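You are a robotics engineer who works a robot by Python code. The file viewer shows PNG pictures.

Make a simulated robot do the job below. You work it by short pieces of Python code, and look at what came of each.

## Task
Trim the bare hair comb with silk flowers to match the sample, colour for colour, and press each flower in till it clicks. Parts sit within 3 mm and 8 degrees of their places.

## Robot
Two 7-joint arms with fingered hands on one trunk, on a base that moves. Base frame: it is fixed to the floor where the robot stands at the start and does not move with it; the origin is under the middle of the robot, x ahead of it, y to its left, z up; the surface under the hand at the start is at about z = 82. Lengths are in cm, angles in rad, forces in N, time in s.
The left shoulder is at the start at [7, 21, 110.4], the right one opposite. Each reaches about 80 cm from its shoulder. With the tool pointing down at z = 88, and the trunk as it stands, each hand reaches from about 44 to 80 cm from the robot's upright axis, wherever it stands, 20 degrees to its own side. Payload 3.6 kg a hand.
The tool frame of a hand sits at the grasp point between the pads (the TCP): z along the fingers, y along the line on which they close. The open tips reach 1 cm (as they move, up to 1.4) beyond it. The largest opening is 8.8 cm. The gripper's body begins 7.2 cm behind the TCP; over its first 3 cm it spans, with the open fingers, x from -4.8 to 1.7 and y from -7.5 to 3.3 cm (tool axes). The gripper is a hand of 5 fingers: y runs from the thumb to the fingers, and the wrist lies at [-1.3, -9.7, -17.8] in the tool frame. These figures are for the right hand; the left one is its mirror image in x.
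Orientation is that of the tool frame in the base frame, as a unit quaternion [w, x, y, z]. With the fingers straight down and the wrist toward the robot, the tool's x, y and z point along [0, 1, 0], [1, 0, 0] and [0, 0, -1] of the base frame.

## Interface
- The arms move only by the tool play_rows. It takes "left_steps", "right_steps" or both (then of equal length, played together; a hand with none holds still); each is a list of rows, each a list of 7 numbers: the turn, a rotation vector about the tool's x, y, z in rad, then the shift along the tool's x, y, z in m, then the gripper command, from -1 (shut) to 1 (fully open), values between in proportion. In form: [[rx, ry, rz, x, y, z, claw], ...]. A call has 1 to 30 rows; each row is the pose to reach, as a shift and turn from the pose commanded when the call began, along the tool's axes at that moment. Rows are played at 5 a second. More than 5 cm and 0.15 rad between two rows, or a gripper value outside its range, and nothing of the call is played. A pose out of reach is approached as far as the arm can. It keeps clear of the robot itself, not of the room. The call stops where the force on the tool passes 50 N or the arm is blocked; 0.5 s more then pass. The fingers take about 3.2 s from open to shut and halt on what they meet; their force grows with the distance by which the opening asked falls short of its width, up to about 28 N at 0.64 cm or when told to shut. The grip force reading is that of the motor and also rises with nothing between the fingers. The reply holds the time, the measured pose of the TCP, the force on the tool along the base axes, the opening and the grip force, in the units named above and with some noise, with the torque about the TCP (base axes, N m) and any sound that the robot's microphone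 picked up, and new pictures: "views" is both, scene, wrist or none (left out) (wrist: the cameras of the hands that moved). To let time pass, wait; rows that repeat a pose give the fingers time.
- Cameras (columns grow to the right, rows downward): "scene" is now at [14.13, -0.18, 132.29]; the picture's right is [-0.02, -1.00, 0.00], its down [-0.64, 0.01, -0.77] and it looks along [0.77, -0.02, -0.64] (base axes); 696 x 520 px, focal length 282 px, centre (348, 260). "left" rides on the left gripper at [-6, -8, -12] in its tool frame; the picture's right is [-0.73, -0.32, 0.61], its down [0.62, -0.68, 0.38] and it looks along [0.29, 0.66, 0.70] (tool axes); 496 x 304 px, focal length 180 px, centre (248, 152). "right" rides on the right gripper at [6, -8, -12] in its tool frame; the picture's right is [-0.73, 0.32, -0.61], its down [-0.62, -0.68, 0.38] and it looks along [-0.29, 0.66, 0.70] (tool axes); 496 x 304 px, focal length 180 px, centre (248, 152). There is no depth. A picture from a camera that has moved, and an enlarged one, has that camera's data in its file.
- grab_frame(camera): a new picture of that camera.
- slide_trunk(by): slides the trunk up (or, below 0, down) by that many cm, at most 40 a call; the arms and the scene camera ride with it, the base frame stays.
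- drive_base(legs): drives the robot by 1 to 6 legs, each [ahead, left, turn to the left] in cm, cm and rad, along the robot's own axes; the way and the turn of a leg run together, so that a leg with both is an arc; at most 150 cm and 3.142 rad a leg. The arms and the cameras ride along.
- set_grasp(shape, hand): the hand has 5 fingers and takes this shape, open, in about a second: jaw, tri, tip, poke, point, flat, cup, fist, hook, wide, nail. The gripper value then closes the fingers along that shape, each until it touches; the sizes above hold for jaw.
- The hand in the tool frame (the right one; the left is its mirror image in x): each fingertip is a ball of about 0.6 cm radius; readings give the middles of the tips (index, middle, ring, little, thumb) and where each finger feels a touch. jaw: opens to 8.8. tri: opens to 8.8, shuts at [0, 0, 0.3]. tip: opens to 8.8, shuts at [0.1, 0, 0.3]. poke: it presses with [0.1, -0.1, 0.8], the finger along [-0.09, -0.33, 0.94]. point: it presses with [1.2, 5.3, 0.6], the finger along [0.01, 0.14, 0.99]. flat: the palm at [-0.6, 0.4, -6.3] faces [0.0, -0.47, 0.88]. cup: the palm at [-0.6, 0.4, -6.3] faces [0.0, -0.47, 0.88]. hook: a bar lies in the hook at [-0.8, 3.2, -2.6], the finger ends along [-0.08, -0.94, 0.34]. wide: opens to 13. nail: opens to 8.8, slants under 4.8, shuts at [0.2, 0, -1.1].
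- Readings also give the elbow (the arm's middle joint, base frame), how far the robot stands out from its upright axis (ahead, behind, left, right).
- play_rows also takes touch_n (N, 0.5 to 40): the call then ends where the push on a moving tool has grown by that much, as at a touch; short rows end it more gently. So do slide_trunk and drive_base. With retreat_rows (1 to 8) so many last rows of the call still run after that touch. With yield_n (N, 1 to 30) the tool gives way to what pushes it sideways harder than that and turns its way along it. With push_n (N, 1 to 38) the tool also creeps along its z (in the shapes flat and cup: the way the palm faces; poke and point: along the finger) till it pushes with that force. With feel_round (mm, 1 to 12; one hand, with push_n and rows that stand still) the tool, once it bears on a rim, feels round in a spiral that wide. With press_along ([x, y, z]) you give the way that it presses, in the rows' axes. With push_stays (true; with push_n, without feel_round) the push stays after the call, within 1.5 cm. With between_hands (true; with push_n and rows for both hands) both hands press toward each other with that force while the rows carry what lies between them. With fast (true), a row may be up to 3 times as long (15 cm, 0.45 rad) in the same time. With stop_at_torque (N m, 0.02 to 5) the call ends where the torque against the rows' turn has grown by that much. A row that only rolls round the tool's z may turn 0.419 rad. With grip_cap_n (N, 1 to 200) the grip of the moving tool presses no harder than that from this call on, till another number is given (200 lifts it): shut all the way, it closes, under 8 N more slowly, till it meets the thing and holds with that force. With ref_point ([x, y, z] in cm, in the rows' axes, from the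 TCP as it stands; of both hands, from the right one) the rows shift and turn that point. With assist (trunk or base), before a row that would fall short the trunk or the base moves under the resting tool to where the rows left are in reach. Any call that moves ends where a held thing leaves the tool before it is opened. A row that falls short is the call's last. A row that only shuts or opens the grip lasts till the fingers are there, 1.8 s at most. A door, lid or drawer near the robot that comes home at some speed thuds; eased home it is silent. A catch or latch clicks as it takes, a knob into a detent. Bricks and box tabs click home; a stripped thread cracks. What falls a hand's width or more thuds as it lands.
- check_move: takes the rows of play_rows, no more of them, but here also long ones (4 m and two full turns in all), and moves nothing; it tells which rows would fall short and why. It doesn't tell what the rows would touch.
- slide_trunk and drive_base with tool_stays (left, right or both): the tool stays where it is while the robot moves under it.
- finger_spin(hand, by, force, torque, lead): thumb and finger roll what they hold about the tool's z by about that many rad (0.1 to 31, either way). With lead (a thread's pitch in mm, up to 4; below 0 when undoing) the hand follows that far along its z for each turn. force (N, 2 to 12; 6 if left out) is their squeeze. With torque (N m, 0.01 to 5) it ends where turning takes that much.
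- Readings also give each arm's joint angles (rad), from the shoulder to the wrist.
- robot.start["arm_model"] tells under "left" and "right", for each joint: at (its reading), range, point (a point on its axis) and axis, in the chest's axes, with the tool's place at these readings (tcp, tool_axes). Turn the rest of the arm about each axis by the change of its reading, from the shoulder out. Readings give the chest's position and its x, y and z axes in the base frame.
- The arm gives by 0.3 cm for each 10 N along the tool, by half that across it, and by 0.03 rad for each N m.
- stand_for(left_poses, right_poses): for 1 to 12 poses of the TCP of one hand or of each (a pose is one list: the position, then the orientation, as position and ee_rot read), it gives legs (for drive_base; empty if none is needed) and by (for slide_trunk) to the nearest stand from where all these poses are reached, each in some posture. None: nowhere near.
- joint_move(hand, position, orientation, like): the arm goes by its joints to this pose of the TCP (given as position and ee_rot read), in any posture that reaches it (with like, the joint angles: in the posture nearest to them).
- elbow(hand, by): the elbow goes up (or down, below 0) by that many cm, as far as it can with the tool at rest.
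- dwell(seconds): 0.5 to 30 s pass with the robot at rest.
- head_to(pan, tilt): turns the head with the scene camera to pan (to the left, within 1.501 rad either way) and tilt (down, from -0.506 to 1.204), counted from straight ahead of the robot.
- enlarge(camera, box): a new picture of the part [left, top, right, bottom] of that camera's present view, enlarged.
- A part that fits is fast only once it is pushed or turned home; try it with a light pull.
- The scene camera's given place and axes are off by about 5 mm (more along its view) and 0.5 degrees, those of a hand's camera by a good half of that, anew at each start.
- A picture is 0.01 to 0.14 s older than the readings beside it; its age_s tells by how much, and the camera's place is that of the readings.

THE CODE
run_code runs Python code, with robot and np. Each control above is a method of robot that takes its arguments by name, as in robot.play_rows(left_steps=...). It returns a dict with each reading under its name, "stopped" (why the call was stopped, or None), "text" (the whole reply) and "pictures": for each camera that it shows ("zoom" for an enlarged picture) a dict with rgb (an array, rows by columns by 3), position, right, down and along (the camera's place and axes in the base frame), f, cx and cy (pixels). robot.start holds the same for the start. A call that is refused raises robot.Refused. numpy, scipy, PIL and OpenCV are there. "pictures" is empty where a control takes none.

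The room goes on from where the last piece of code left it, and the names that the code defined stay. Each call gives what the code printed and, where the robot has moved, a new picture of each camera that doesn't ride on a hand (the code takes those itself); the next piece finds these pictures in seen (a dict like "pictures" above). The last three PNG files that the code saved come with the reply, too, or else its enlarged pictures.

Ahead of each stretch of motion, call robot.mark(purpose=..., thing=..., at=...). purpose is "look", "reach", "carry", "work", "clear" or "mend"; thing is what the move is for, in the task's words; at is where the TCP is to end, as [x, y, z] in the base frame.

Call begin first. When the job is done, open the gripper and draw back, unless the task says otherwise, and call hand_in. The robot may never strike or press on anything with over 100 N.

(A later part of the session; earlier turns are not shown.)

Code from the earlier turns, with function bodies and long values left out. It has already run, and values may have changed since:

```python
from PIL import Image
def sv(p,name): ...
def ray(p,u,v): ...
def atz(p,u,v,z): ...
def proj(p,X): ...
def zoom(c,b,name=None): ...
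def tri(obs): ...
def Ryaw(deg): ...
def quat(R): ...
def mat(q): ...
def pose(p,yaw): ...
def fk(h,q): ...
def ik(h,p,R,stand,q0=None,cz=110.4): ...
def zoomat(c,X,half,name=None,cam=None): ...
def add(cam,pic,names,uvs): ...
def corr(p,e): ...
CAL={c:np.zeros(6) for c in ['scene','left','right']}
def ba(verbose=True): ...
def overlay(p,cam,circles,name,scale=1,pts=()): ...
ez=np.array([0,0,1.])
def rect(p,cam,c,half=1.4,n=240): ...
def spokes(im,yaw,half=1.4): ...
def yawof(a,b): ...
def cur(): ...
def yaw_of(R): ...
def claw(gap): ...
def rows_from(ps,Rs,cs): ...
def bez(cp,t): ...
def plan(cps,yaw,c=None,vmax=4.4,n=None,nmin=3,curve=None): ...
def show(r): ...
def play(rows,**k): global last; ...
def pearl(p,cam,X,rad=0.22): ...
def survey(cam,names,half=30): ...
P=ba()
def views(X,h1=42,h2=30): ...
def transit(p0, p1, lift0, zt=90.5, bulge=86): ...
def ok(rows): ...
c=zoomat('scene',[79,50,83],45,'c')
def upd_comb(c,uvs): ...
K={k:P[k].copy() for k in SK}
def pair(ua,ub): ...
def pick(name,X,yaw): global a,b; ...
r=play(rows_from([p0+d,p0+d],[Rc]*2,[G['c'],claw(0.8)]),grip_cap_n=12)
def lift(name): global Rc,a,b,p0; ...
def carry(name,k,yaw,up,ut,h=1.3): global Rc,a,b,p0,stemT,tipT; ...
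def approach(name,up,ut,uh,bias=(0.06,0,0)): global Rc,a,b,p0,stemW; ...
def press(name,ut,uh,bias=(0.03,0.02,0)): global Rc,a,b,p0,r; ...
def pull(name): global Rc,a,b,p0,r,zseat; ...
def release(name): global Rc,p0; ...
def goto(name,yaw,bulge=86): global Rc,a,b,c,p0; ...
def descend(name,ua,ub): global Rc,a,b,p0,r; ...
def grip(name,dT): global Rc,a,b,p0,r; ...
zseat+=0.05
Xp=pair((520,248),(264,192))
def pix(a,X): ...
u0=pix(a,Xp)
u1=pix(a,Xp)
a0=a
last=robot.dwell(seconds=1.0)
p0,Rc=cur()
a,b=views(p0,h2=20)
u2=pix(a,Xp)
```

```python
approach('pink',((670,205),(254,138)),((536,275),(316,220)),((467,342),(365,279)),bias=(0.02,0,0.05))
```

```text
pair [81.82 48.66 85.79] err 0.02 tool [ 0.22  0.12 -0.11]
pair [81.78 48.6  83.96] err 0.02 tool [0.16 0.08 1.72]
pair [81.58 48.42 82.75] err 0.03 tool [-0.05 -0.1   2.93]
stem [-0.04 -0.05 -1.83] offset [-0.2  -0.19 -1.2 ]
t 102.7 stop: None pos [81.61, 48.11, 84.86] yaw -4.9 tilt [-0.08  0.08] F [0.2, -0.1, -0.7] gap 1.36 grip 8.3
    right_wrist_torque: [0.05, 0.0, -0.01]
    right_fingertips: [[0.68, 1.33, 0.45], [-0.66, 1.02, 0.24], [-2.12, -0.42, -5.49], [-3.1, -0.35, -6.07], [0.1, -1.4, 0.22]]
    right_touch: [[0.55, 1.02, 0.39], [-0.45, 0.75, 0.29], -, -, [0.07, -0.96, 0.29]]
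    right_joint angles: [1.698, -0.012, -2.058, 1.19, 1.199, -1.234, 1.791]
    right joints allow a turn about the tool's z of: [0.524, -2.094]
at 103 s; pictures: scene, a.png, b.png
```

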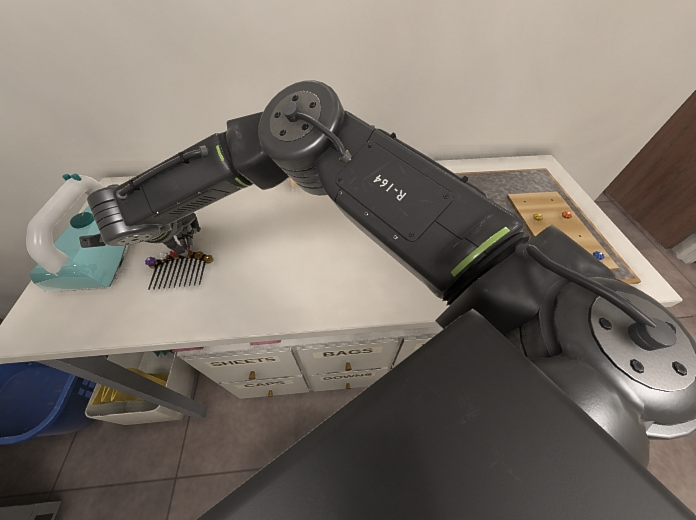

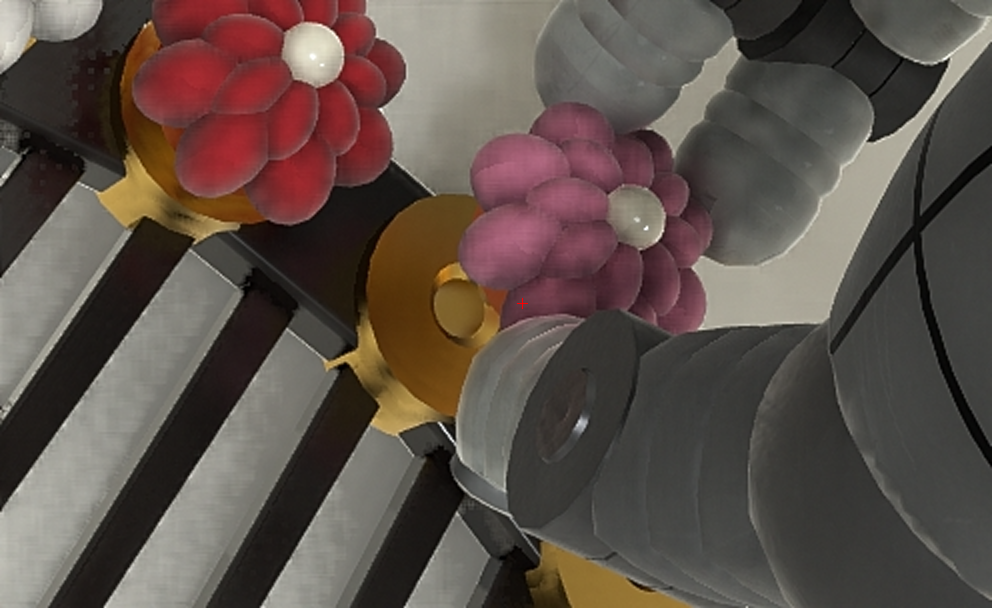

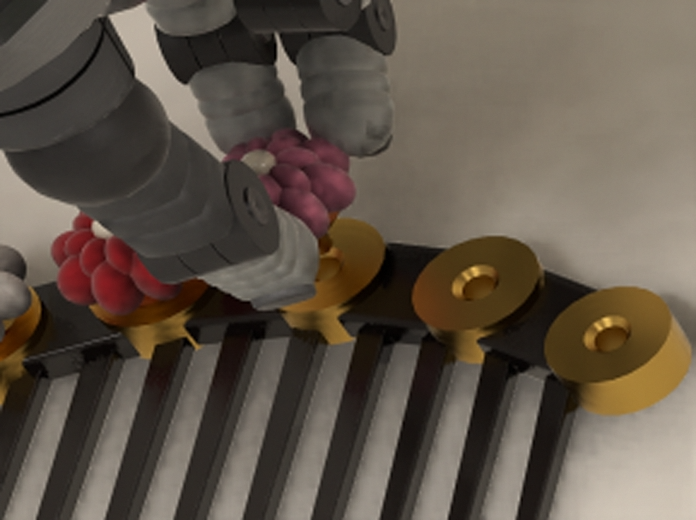

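```python
press('pink',((501,287),(320,244)),((465,304),(321,264)),bias=(0.02,0.02,0))
Image.open('a.png').save('c.png')
if 'snap' in r['text']: pull('pink')
```

```text
pair [81.67 48.27 83.15] err 0.07 tool [0.16 0.05 1.71]
pair [81.54 48.37 82.86] err 0.07 tool [ 0.25 -0.09  2.  ]
offset [-0.13  0.1  -0.3 ]
t 105.2 stop: None pos [81.57, 48.12, 83.8] yaw -4.9 tilt [-0.08  0.08] F [-0.3, -0.1, 3.2] gap 1.39 grip 12.4
    right_wrist_torque: [0.01, -0.01, 0.02]
    right_fingertips: [[0.72, 1.16, 0.28], [-0.9, 0.97, 0.29], [-2.12, -0.42, -5.49], [-3.1, -0.35, -6.07], [0.01, -1.42, 0.21]]
    right_touch: [[0.54, 0.88, 0.32], [-0.46, 0.71, 0.28], -, -, [0.02, -1.05, 0.25]]
    right_joint angles: [1.677, -0.019, -2.061, 1.178, 1.183, -1.225, 1.798]
    right joints allow a turn about the tool's z of: [0.524, -2.094]
    heard: snap
t 106.1 stop: None pos [81.5, 48.16, 84.24] yaw -4.9 tilt [-0.08  0.08] F [0.5, -1.2, -0.6] gap 1.51 grip 8.5
    right_wrist_torque: [-0.01, 0.05, -0.01]
    right_fingertips: [[0.77, 1.32, 0.36], [-0.73, 1.07, 0.2], [-2.12, -0.42, -5.49], [-3.1, -0.35, -6.07], [0.07, -1.48, 0.17]]
    right_touch: [[0.58, 1.02, 0.32], [-0.46, 0.81, 0.23], -, -, [0.12, -1.07, 0.2]]
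    right_joint angles: [1.684, -0.014, -2.056, 1.189, 1.187, -1.232, 1.798]
    right joints allow a turn about the tool's z of: [0.524, -2.094]
at 106 s; pictures: scene, c.png, a.png, b.png
```

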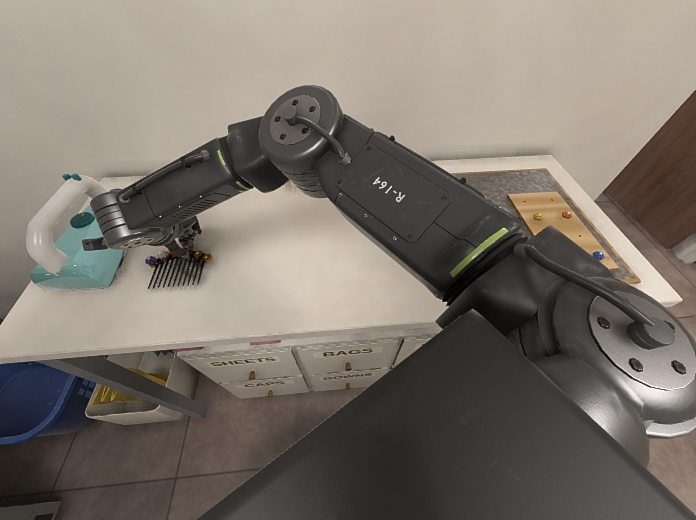

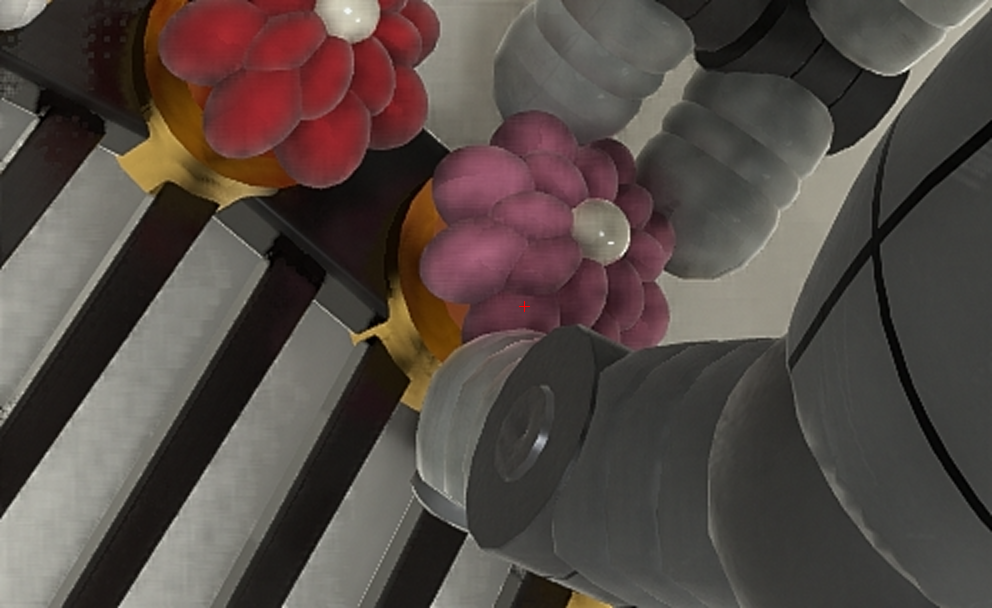

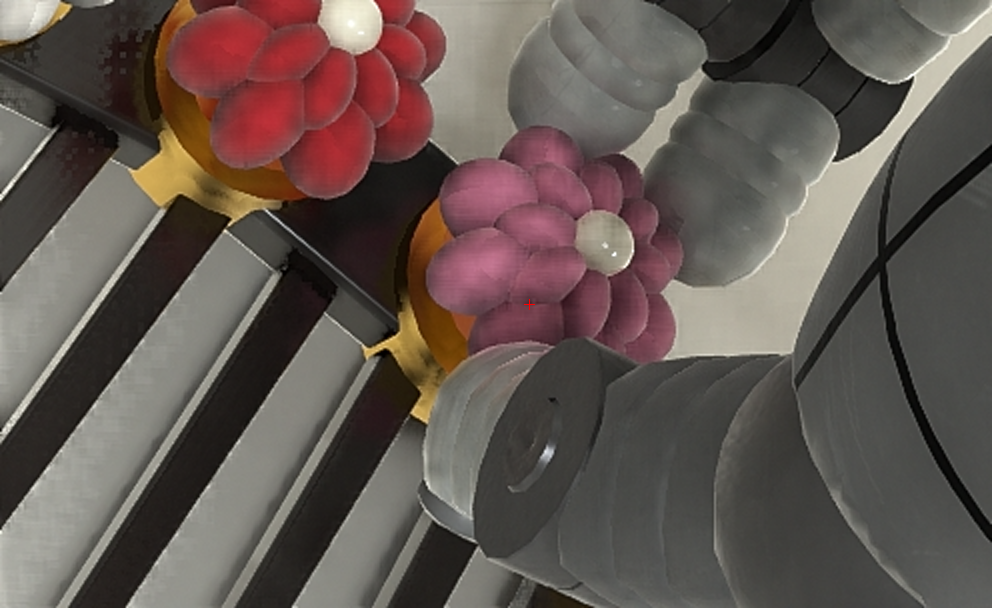

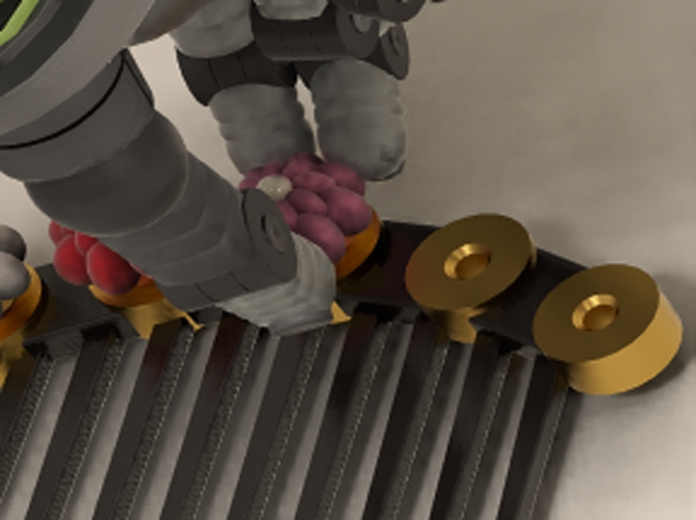

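```python
release('pink');goto('yellow',-15)
```

```text
t 108.3 stop: None pos [81.55, 48.32, 83.79] yaw -4.9 tilt [-0.08  0.08] F [-0.2, 0.0, 0.4] gap 3.02 grip 0.2
    right_wrist_torque: [0.0, 0.01, -0.04]
    right_fingertips: [[0.65, 2.16, 0.38], [-0.72, 2.1, 0.41], [-2.08, -0.56, -4.88], [-3.04, -0.7, -5.43], [-0.01, -2.23, 0.34]]
    right_joint angles: [1.676, -0.017, -2.059, 1.182, 1.18, -1.229, 1.799]
    right joints allow a turn about the tool's z of: [0.524, -2.094]
23 every row is in reach
t 114.2 stop: None pos [69.95, -30.06, 87.83] yaw -14.8 tilt [-0.25 -0.05] F [0.5, -0.3, -0.8] gap 3.0 grip 0.1
    right_wrist_torque: [-0.03, -0.01, 0.0]
    right_fingertips: [[0.65, 2.16, 0.38], [-0.72, 2.1, 0.41], [-2.04, -0.53, -4.7], [-3.12, -0.72, -5.23], [-0.01, -2.23, 0.34]]
    right_joint angles: [1.995, 2.248, -1.824, 1.737, 1.251, -1.056, 0.119]
    right joints allow a turn about the tool's z of: [2.618, -1.222]
err [ 0.02 -0.07 -0.02]
at 114 s; pictures: scene, a.png, b.png, c.png
```

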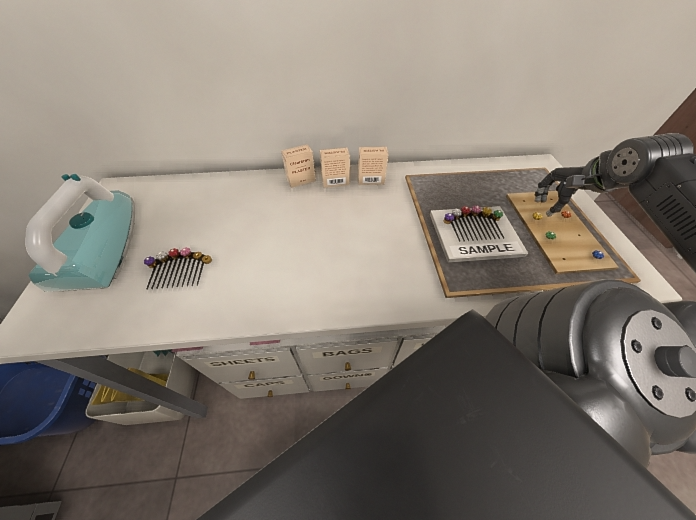

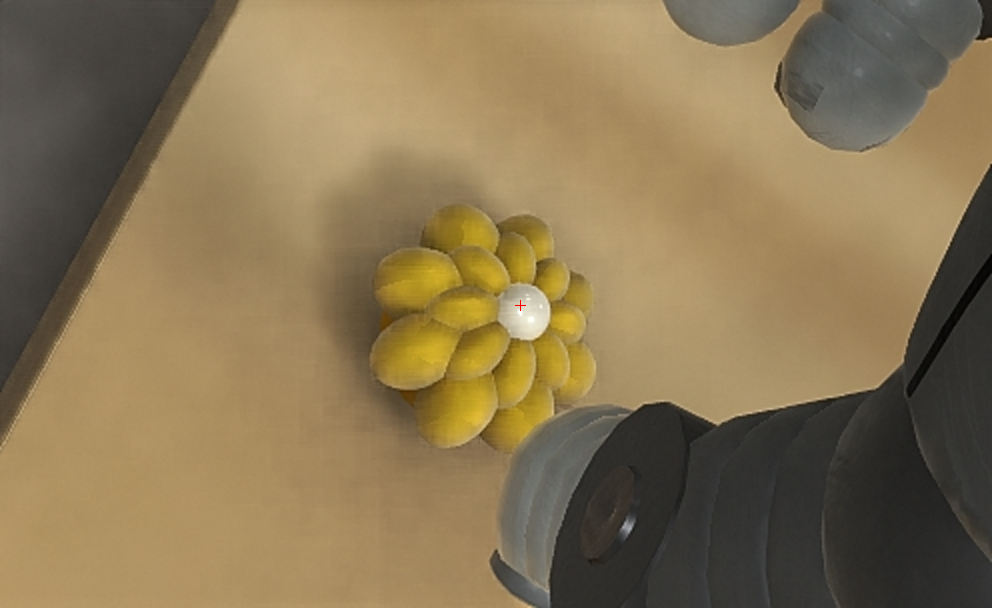

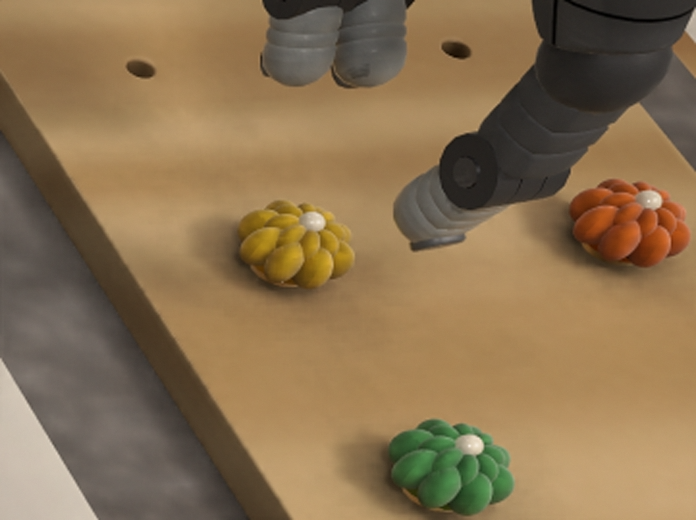

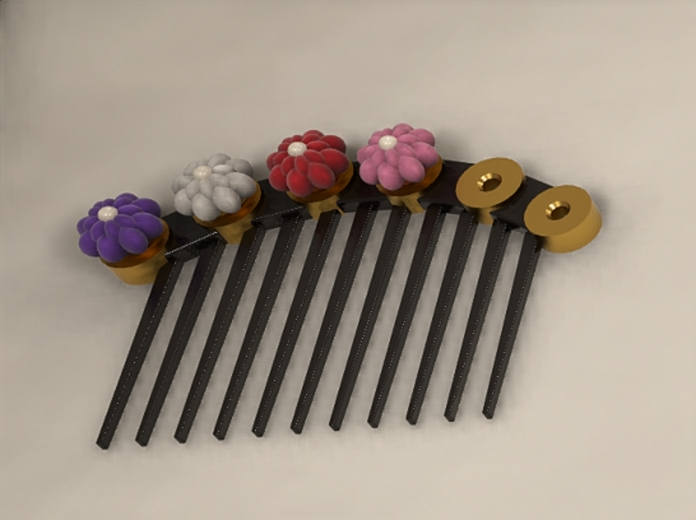

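```python
upd_comb(c,dict(k4=(488,182),k5=(557,210)))
HOLD=np.array([-0.03,0.2,-0.22])
descend('yellow',(524,311),(312,221))
```

```text
k4 [80.63 46.34 82.65] [ 0.24  0.1  -0.  ]
k5 [79.08 44.44 82.65] [0.26 0.09 0.  ]
pair [ 70.09 -30.04  85.12] err 0.03 tool [0.06 0.14 2.71]
[ 70.05 -30.03  85.15]
6 every row is in reach
t 116.1 stop: None pos [69.86, -30.06, 85.12] yaw -14.8 tilt [-0.41 -0.03] F [0.6, 0.4, 1.0] gap 2.75 grip 0.0
    right_wrist_torque: [0.01, -0.03, 0.0]
    right_fingertips: [[0.65, 1.94, 0.34], [-0.85, 2.04, 0.42], [-2.04, -0.53, -4.7], [-3.12, -0.72, -5.23], [0.01, -2.16, 0.21]]
    right_joint angles: [2.0, 2.264, -1.902, 1.724, 1.232, -0.979, 0.12]
    right joints allow a turn about the tool's z of: [2.793, -1.222]
pearl in tool [528.81 267.31] [ 0.12  0.26 -0.03]
pearl in tool [528.81 267.31] [ 0.22  0.12 -0.22]
at 116 s; pictures: scene, a.png, b.png
```

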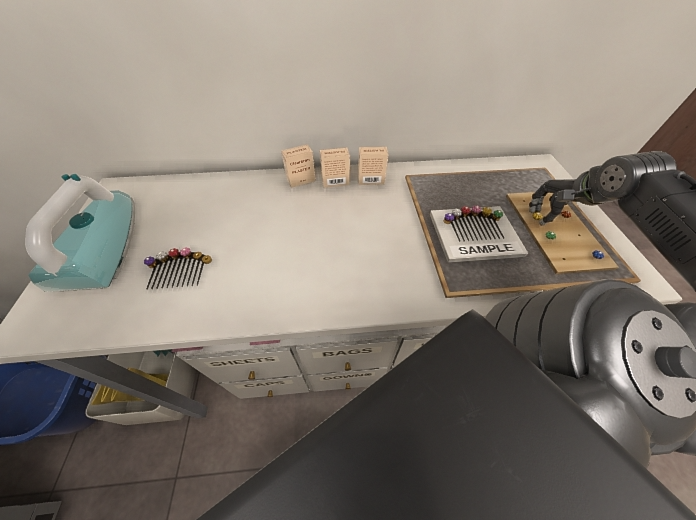

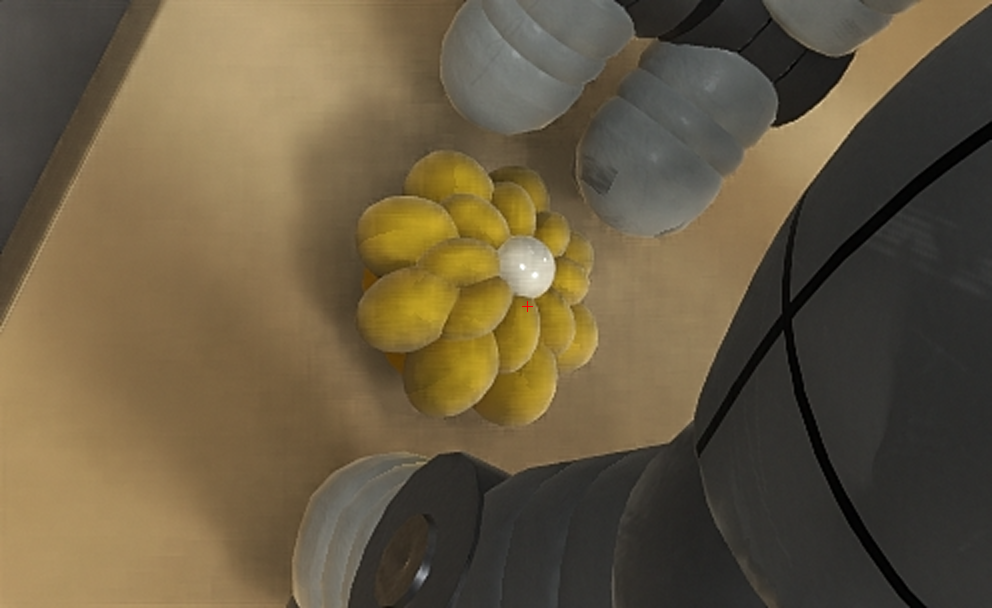

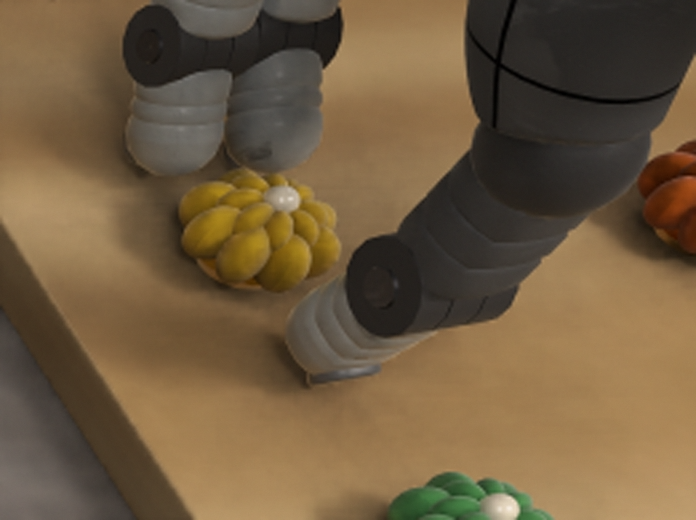

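```python
pair((527,267),(281,198))
grip('yellow',[0.17,0.02,0.13])
```

```text
pair [ 70.14 -30.02  85.11] err 0.02 tool [0.11 0.27 0.01]
t 117.8 stop: None pos [69.89, -29.85, 84.99] yaw -14.7 tilt [-0.25 -0.05] F [-0.4, -0.6, 1.0] gap 1.62 grip 11.8
    right_wrist_torque: [0.03, 0.01, -0.06]
    right_fingertips: [[0.8, 1.29, 0.31], [-0.86, 1.36, 0.37], [-2.08, -0.56, -5.09], [-3.0, -0.55, -5.66], [0.09, -1.34, 0.13]]
    right_touch: [[0.52, 0.92, 0.36], [-0.63, 1.04, 0.29], -, -, [-0.06, -0.93, 0.2]]
    right_joint angles: [2.0, 2.262, -1.908, 1.73, 1.227, -0.976, 0.129]
    right joints allow a turn about the tool's z of: [2.793, -1.222]
t 119.6 stop: None pos [69.92, -29.71, 88.55] yaw -14.7 tilt [-0.25 -0.05] F [0.4, -0.1, -0.4] gap 1.62 grip 11.8
    right_wrist_torque: [0.03, -0.03, -0.01]
    right_fingertips: [[0.8, 1.29, 0.31], [-0.86, 1.36, 0.37], [-2.13, -0.49, -5.41], [-3.16, -0.51, -5.89], [0.09, -1.34, 0.13]]
    right_touch: [[0.48, 1.05, 0.32], [-0.6, 0.99, 0.3], -, -, [0.04, -0.86, 0.15]]
    right_joint angles: [1.99, 2.253, -1.808, 1.756, 1.25, -1.072, 0.131]
    right joints allow a turn about the tool's z of: [2.618, -1.222]
at 120 s; pictures: scene, a.png, b.png
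```

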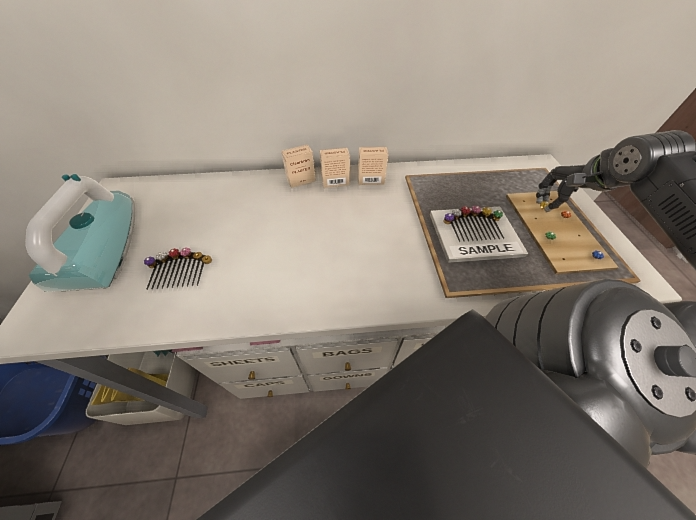

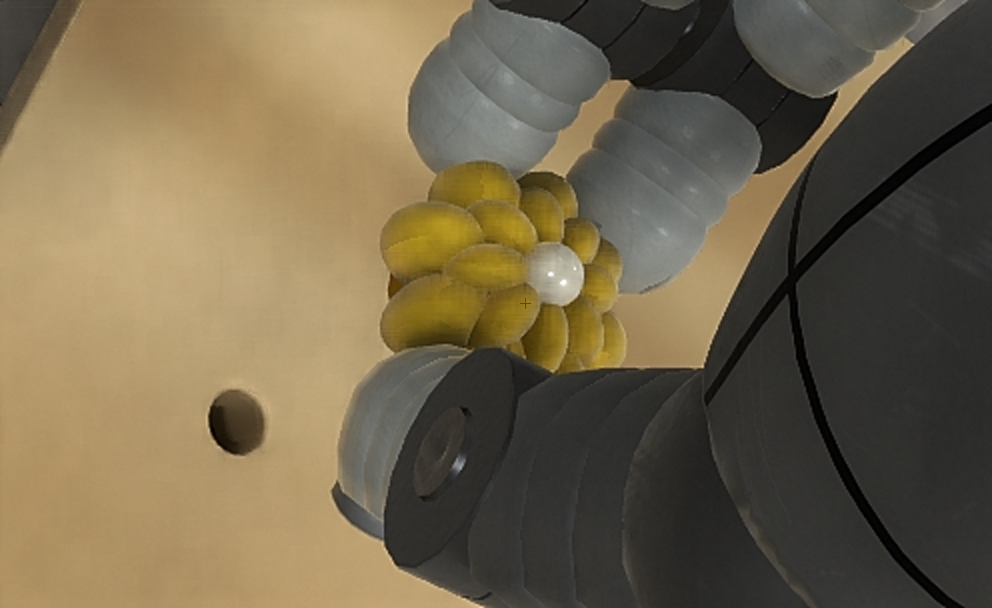

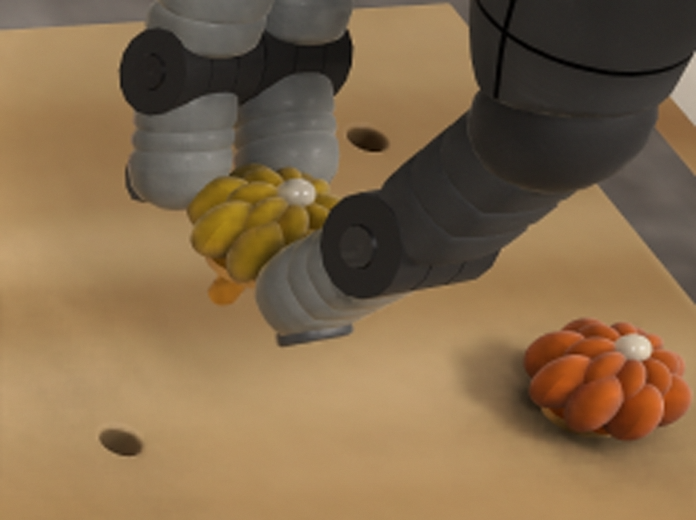

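```python
def stemplane():
    # ray to the stem tip in tool axes, relative to the pearl, from the head camera
    return dict(B=corr(b,CAL['scene']),R=cur()[1])
SP=stemplane();SP['Xp']=pair((554,274),(296,192));SP['up']=(296,192);SP['ut']=(223,292)
carry('yellow','k4',-15,((554,274),(296,192)),((411,340),(223,292)))
```

```text
pair [ 70.17 -29.88  88.62] err 0.03 tool [-0.1   0.28 -0.07]
pair [ 70.17 -29.88  88.62] err 0.03 tool [-0.1   0.28 -0.07]
pair [ 70.14 -29.88  86.78] err 0.01 tool [-0.11  0.26  1.77]
stem [-0.   -0.02  1.84] lean 0.6
22 every row is in reach
t 125.1 stop: None pos [80.76, 46.27, 85.43] yaw -15.1 tilt [-0.07  0.09] F [1.2, 0.3, 0.0] gap 1.62 grip 12.3
    right_wrist_torque: [0.0, -0.01, -0.02]
    right_fingertips: [[0.8, 1.29, 0.31], [-0.86, 1.36, 0.37], [-2.13, -0.49, -5.41], [-3.16, -0.51, -5.89], [0.09, -1.34, 0.13]]
    right_touch: [[0.52, 1.0, 0.32], [-0.6, 1.03, 0.29], -, -, [0.03, -0.9, 0.29]]
    right_joint angles: [1.745, -0.014, -2.093, 1.243, 1.272, -1.33, 1.962]
    right joints allow a turn about the tool's z of: [0.524, -1.396]
err [ 0.36 -0.24 -0.29]
at 125 s; pictures: scene, a.png, b.png
```

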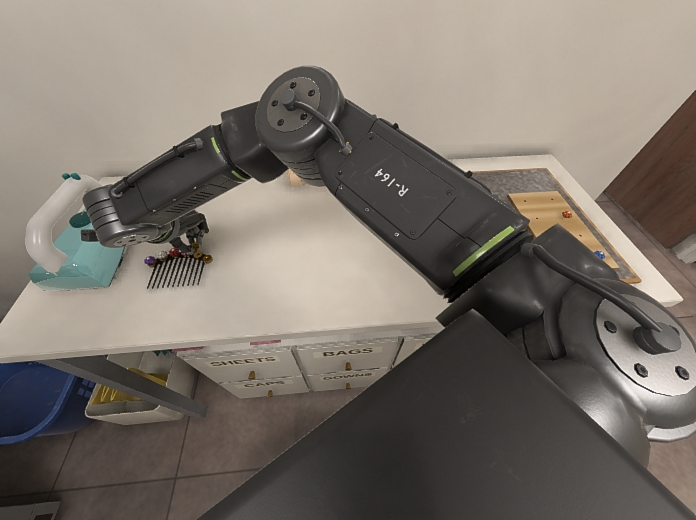

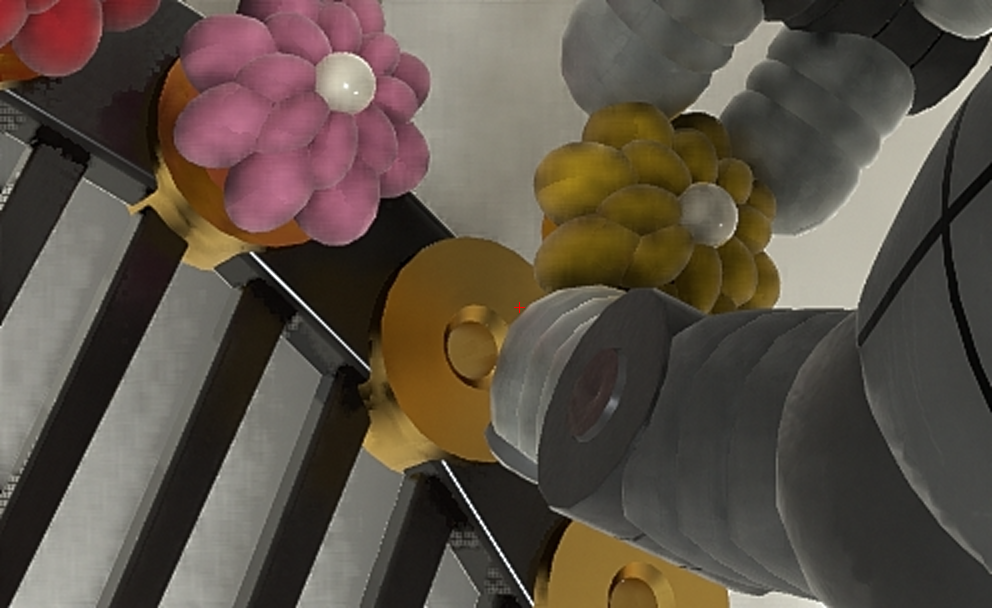

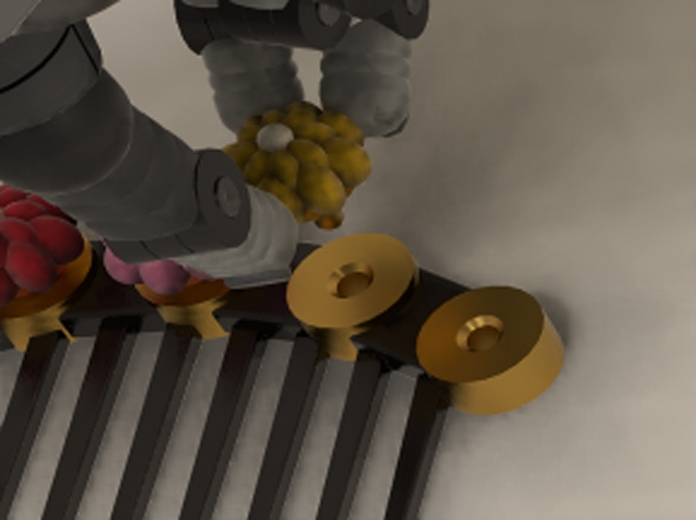

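```python
approach('yellow',((709,214),(274,137)),((567,280),(329,216)),((477,346),(351,280)),bias=(0.0,0.03,0.08))
```

```text
pair [80.91 46.16 85.64] err 0.05 tool [-0.07  0.18 -0.21]
pair [80.9  46.14 83.82] err 0.03 tool [-0.09  0.18  1.61]
pair [80.57 46.23 82.76] err 0.05 tool [-0.09 -0.17  2.67]
stem [-0.01 -0.02 -1.81] offset [-0.33  0.1  -1.06]
t 125.9 stop: None pos [80.33, 46.31, 85.02] yaw -15.1 tilt [0.09 0.07] F [0.3, 0.0, -0.4] gap 1.62 grip 11.9
    right_wrist_torque: [-0.04, -0.03, -0.02]
    right_fingertips: [[0.8, 1.29, 0.31], [-0.86, 1.36, 0.37], [-2.13, -0.49, -5.41], [-3.16, -0.51, -5.89], [0.09, -1.34, 0.13]]
    right_touch: [[0.45, 1.03, 0.33], [-0.59, 0.98, 0.36], -, -, [0.03, -0.87, 0.18]]
    right_joint angles: [1.74, -0.017, -2.094, 1.251, 1.267, -1.332, 1.977]
    right joints allow a turn about the tool's z of: [0.524, -1.396]
at 126 s; pictures: scene, a.png, b.png
```

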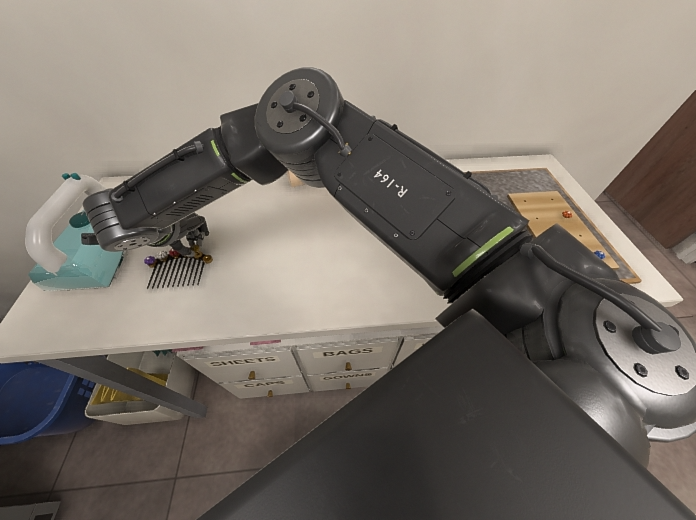

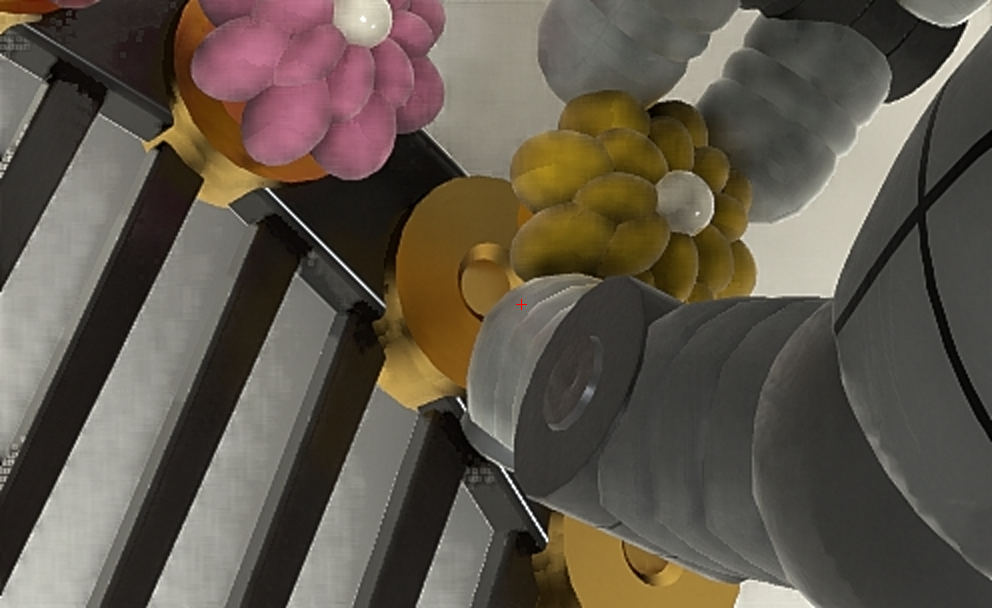

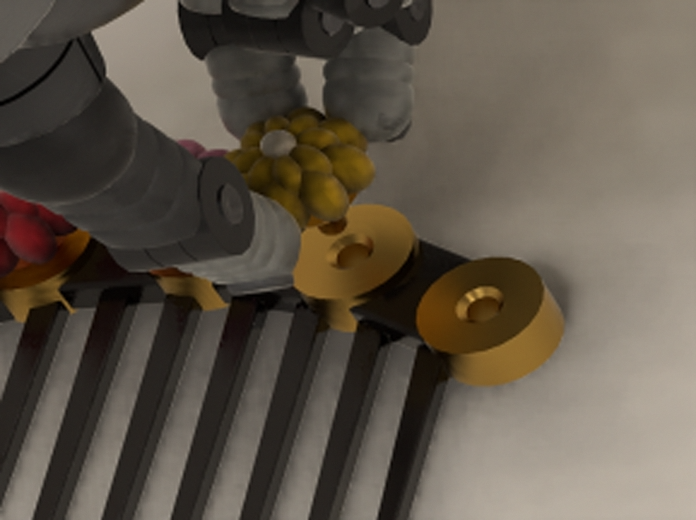

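```python
press('yellow',((543,268),(333,223)),((491,283),(351,250)),bias=(0.0,0.03,0))
Image.open('a.png').save('c.png')
if 'snap' in r['text']: pull('yellow')
```

```text
pair [80.6  46.2  83.46] err 0.10 tool [-0.04  0.29  1.56]
pair [80.65 46.23 82.75] err 0.09 tool [0.   0.33 2.27]
offset [ 0.05  0.03 -0.71]
t 128.0 stop: None pos [80.5, 46.39, 83.73] yaw -15.1 tilt [0.09 0.07] F [-1.1, -1.2, 7.0] gap 1.66 grip 11.9
    right_wrist_torque: [0.01, -0.02, 0.01]
    right_fingertips: [[0.76, 1.15, 0.26], [-0.84, 1.28, 0.16], [-2.13, -0.49, -5.41], [-3.16, -0.51, -5.89], [0.09, -1.34, 0.13]]
    right_touch: [[0.52, 1.03, 0.29], [-0.61, 0.98, 0.19], -, -, [0.07, -0.91, 0.2]]
    right_joint angles: [1.681, -0.021, -2.068, 1.215, 1.213, -1.337, 1.969]
    right joints allow a turn about the tool's z of: [0.524, -1.222]
    heard: snap
t 129.0 stop: None pos [80.47, 46.46, 84.18] yaw -15.1 tilt [0. 0.] F [0.3, -0.6, 0.6] gap 1.63 grip 12.6
    right_wrist_torque: [-0.02, 0.02, -0.01]
    right_fingertips: [[0.76, 1.3, 0.34], [-0.75, 1.28, 0.31], [-2.13, -0.49, -5.41], [-3.16, -0.51, -5.89], [0.09, -1.34, 0.13]]
    right_touch: [[0.48, 1.02, 0.31], [-0.59, 0.99, 0.3], -, -, [-0.04, -0.91, 0.26]]
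    right_joint angles: [1.691, -0.016, -2.061, 1.227, 1.216, -1.347, 1.967]
    right joints allow a turn about the tool's z of: [0.524, -1.396]
at 129 s; pictures: scene, c.png, a.png, b.png
```

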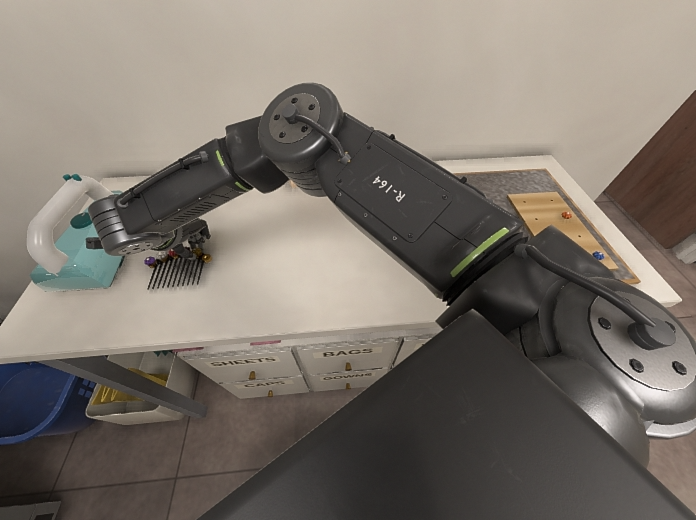

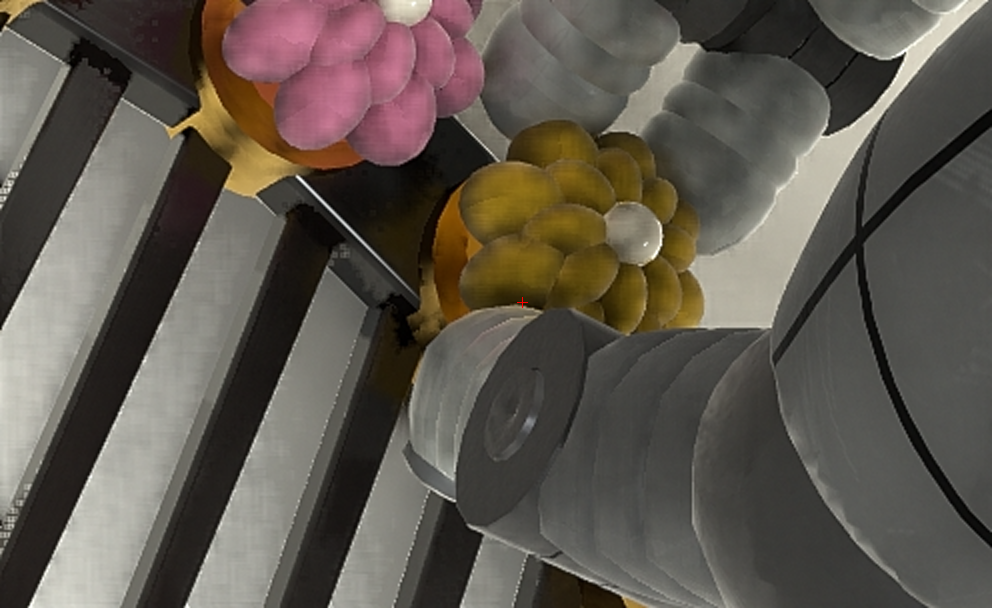

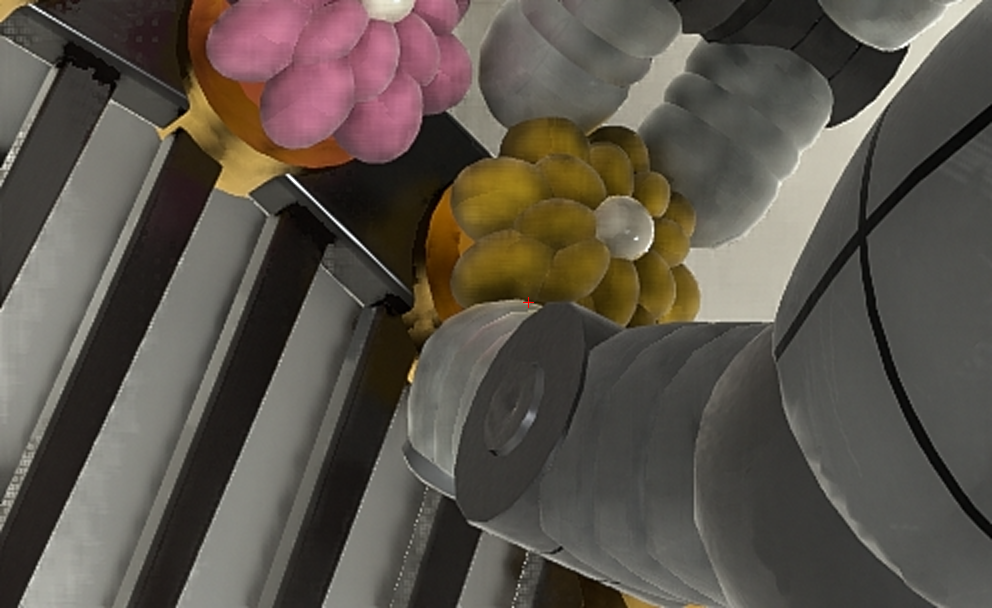

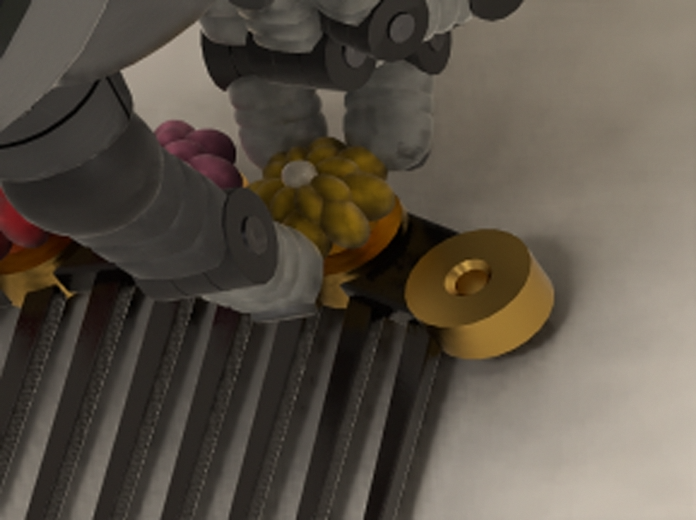

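```python
yg=-28 if ok(plan([K['k5']+7*ez],-28)) else -24
zseat+=0.05
release('yellow');goto('green',yg)
```

```text
4 every row is in reach
t 130.9 stop: None pos [80.43, 46.4, 83.79] yaw -15.1 tilt [-0.07  0.09] F [-0.1, 0.2, 0.7] gap 3.25 grip 0.1
    right_wrist_torque: [0.01, 0.01, -0.01]
    right_fingertips: [[0.79, 2.07, 0.26], [-0.69, 2.2, 0.32], [-2.05, -0.62, -4.73], [-3.09, -0.75, -5.48], [-0.05, -2.18, 0.25]]
    right_joint angles: [1.684, -0.016, -2.065, 1.223, 1.211, -1.344, 1.97]
    right joints allow a turn about the tool's z of: [0.524, -1.396]
23 right hand would fall short: row 14, 15, 16, 17, 18, 19 (row 14: joint 3, 6 at its end (1 is at the shoulder); short by 4.3 cm and 0.017 rad; another posture of the arm reaches the last pose; with assist the robot looks for a place from which the rows are in reach)
at 131 s; pictures: scene
```

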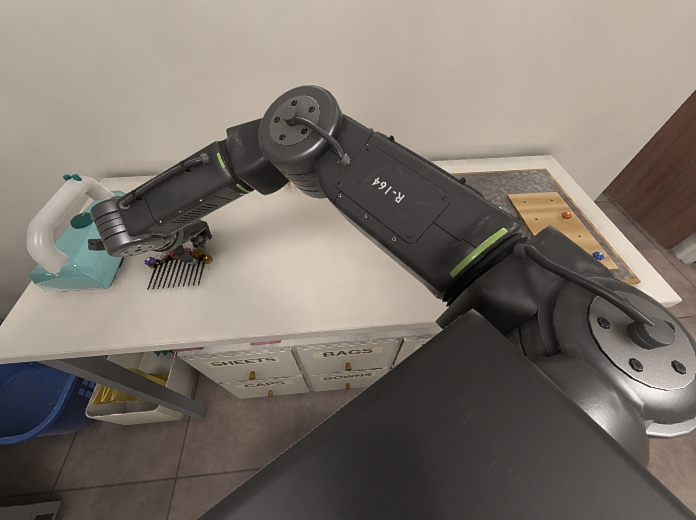

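```python
p0,Rc=cur();tgt=P['green']+[-0.15,0,2.7]
for bl in [95,103,110]:
    for y in [-28,-24]:
        cv=transit(p0,tgt,1.2,bulge=bl,zt=90);print(bl,y,cv[:,0].max(),end=' ');ok(plan([],y,claw(3.2),curve=cv,vmax=4.6))
```

```text
95 -28 83.94744403653547 23 every row is in reach
95 -24 83.94744403653547 23 every row is in reach
103 -28 86.29568497621446 23 every row is in reach
103 -24 86.29568497621446 23 every row is in reach
110 -28 88.47264588471859 24 every row is in reach
110 -24 88.47264588471859 24 every row is in reach
at 131 s; pictures: scene
```

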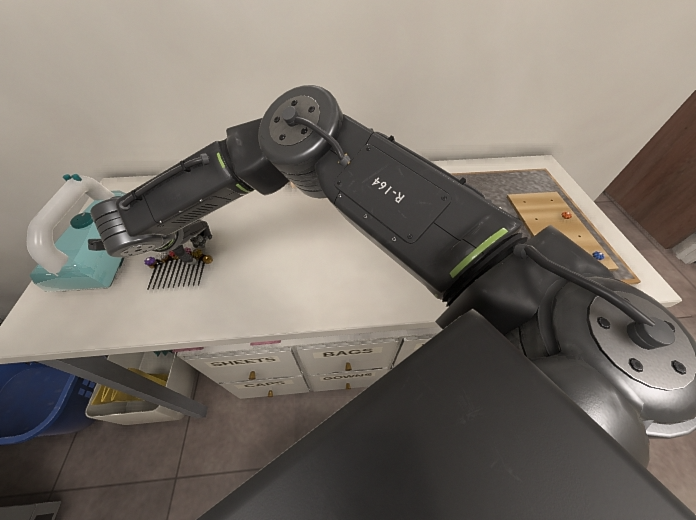

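```python
goto('green',-26,bulge=101)
```

```text
23 every row is in reach
t 136.8 stop: None pos [64.04, -28.71, 87.86] yaw -26.2 tilt [ 0.16 -0.04] F [-0.2, 0.2, 0.0] gap 3.32 grip 0.1
    right_wrist_torque: [-0.01, 0.0, 0.0]
    right_fingertips: [[0.79, 2.07, 0.26], [-0.69, 2.2, 0.32], [-2.06, -0.55, -4.62], [-3.0, -0.65, -5.12], [-0.02, -2.34, 0.19]]
    right_joint angles: [1.784, 2.426, -1.758, 1.986, 1.141, -0.993, 0.449]
    right joints allow a turn about the tool's z of: [2.967, -1.745]
err [0.03 0.18 0.01]
at 137 s; pictures: scene, a.png, b.png, c.png
```

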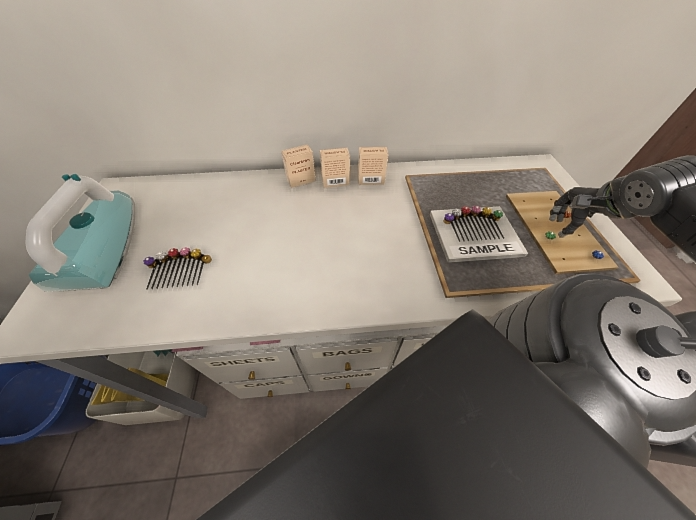

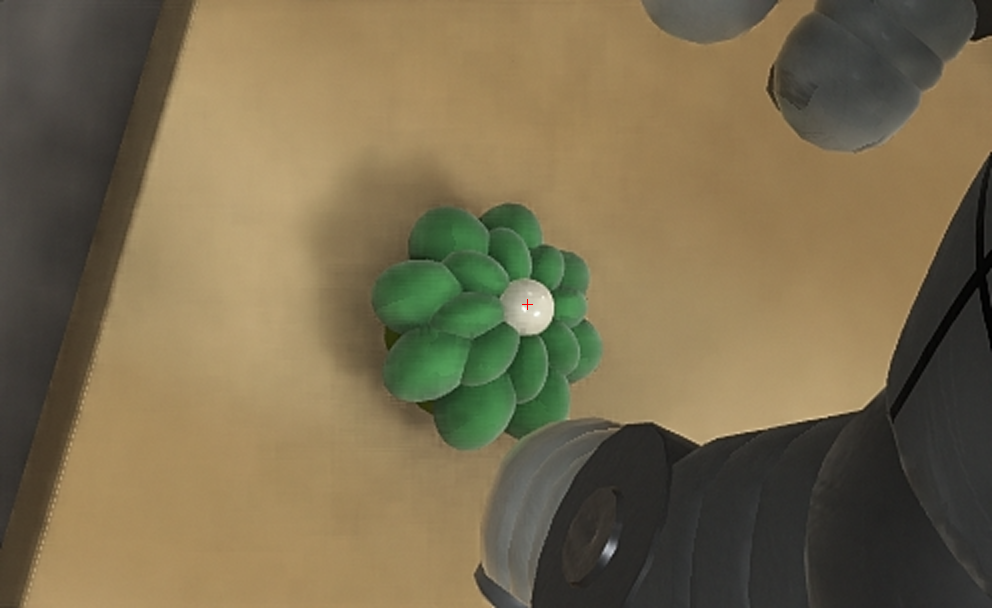

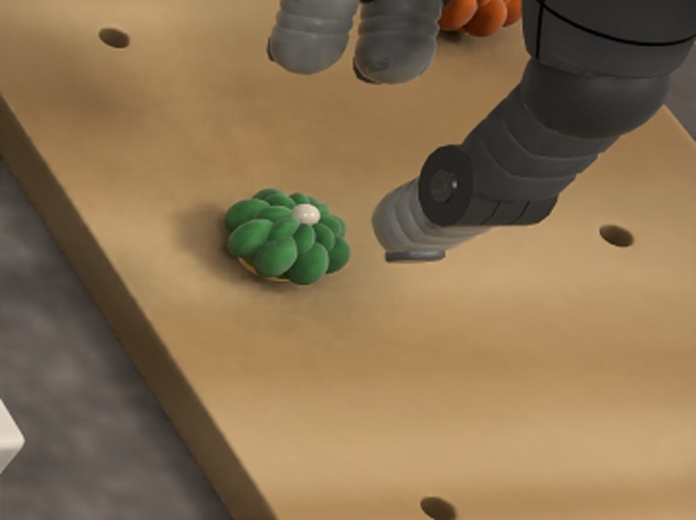

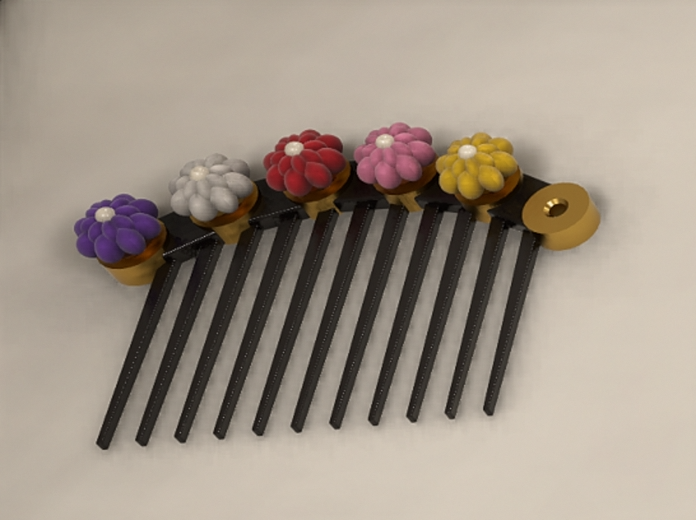

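```python
upd_comb(c,dict(k5=(555,207)))
HOLD=np.array([-0.1,0.2,-0.3])
descend('green',(527,307),(305,214))
```

```text
k5 [79.21 44.53 82.65] [0.39 0.18 0.  ]
pair [ 64.14 -28.87  85.18] err 0.02 tool [-0.1   0.15  2.68]
[ 64.13 -28.89  85.15]
6 every row is in reach
t 138.6 stop: None pos [63.79, -28.7, 84.95] yaw -26.2 tilt [0.1  0.06] F [0.0, -0.1, -0.7] gap 2.96 grip 0.1
    right_wrist_torque: [-0.02, 0.01, 0.02]
    right_fingertips: [[0.71, 1.96, 0.28], [-0.79, 1.95, 0.28], [-2.12, -0.62, -4.63], [-3.0, -0.65, -5.12], [0.05, -2.15, 0.23]]
    right_joint angles: [1.799, 2.431, -1.854, 1.97, 1.084, -0.922, 0.468]
    right joints allow a turn about the tool's z of: [2.967, -1.745]
pearl in tool [581.93 252.99] [-0.17  0.53 -0.2 ]
pearl in tool [581.93 252.99] [-0.15  0.52 -0.22]
at 139 s; pictures: scene, a.png, b.png
```

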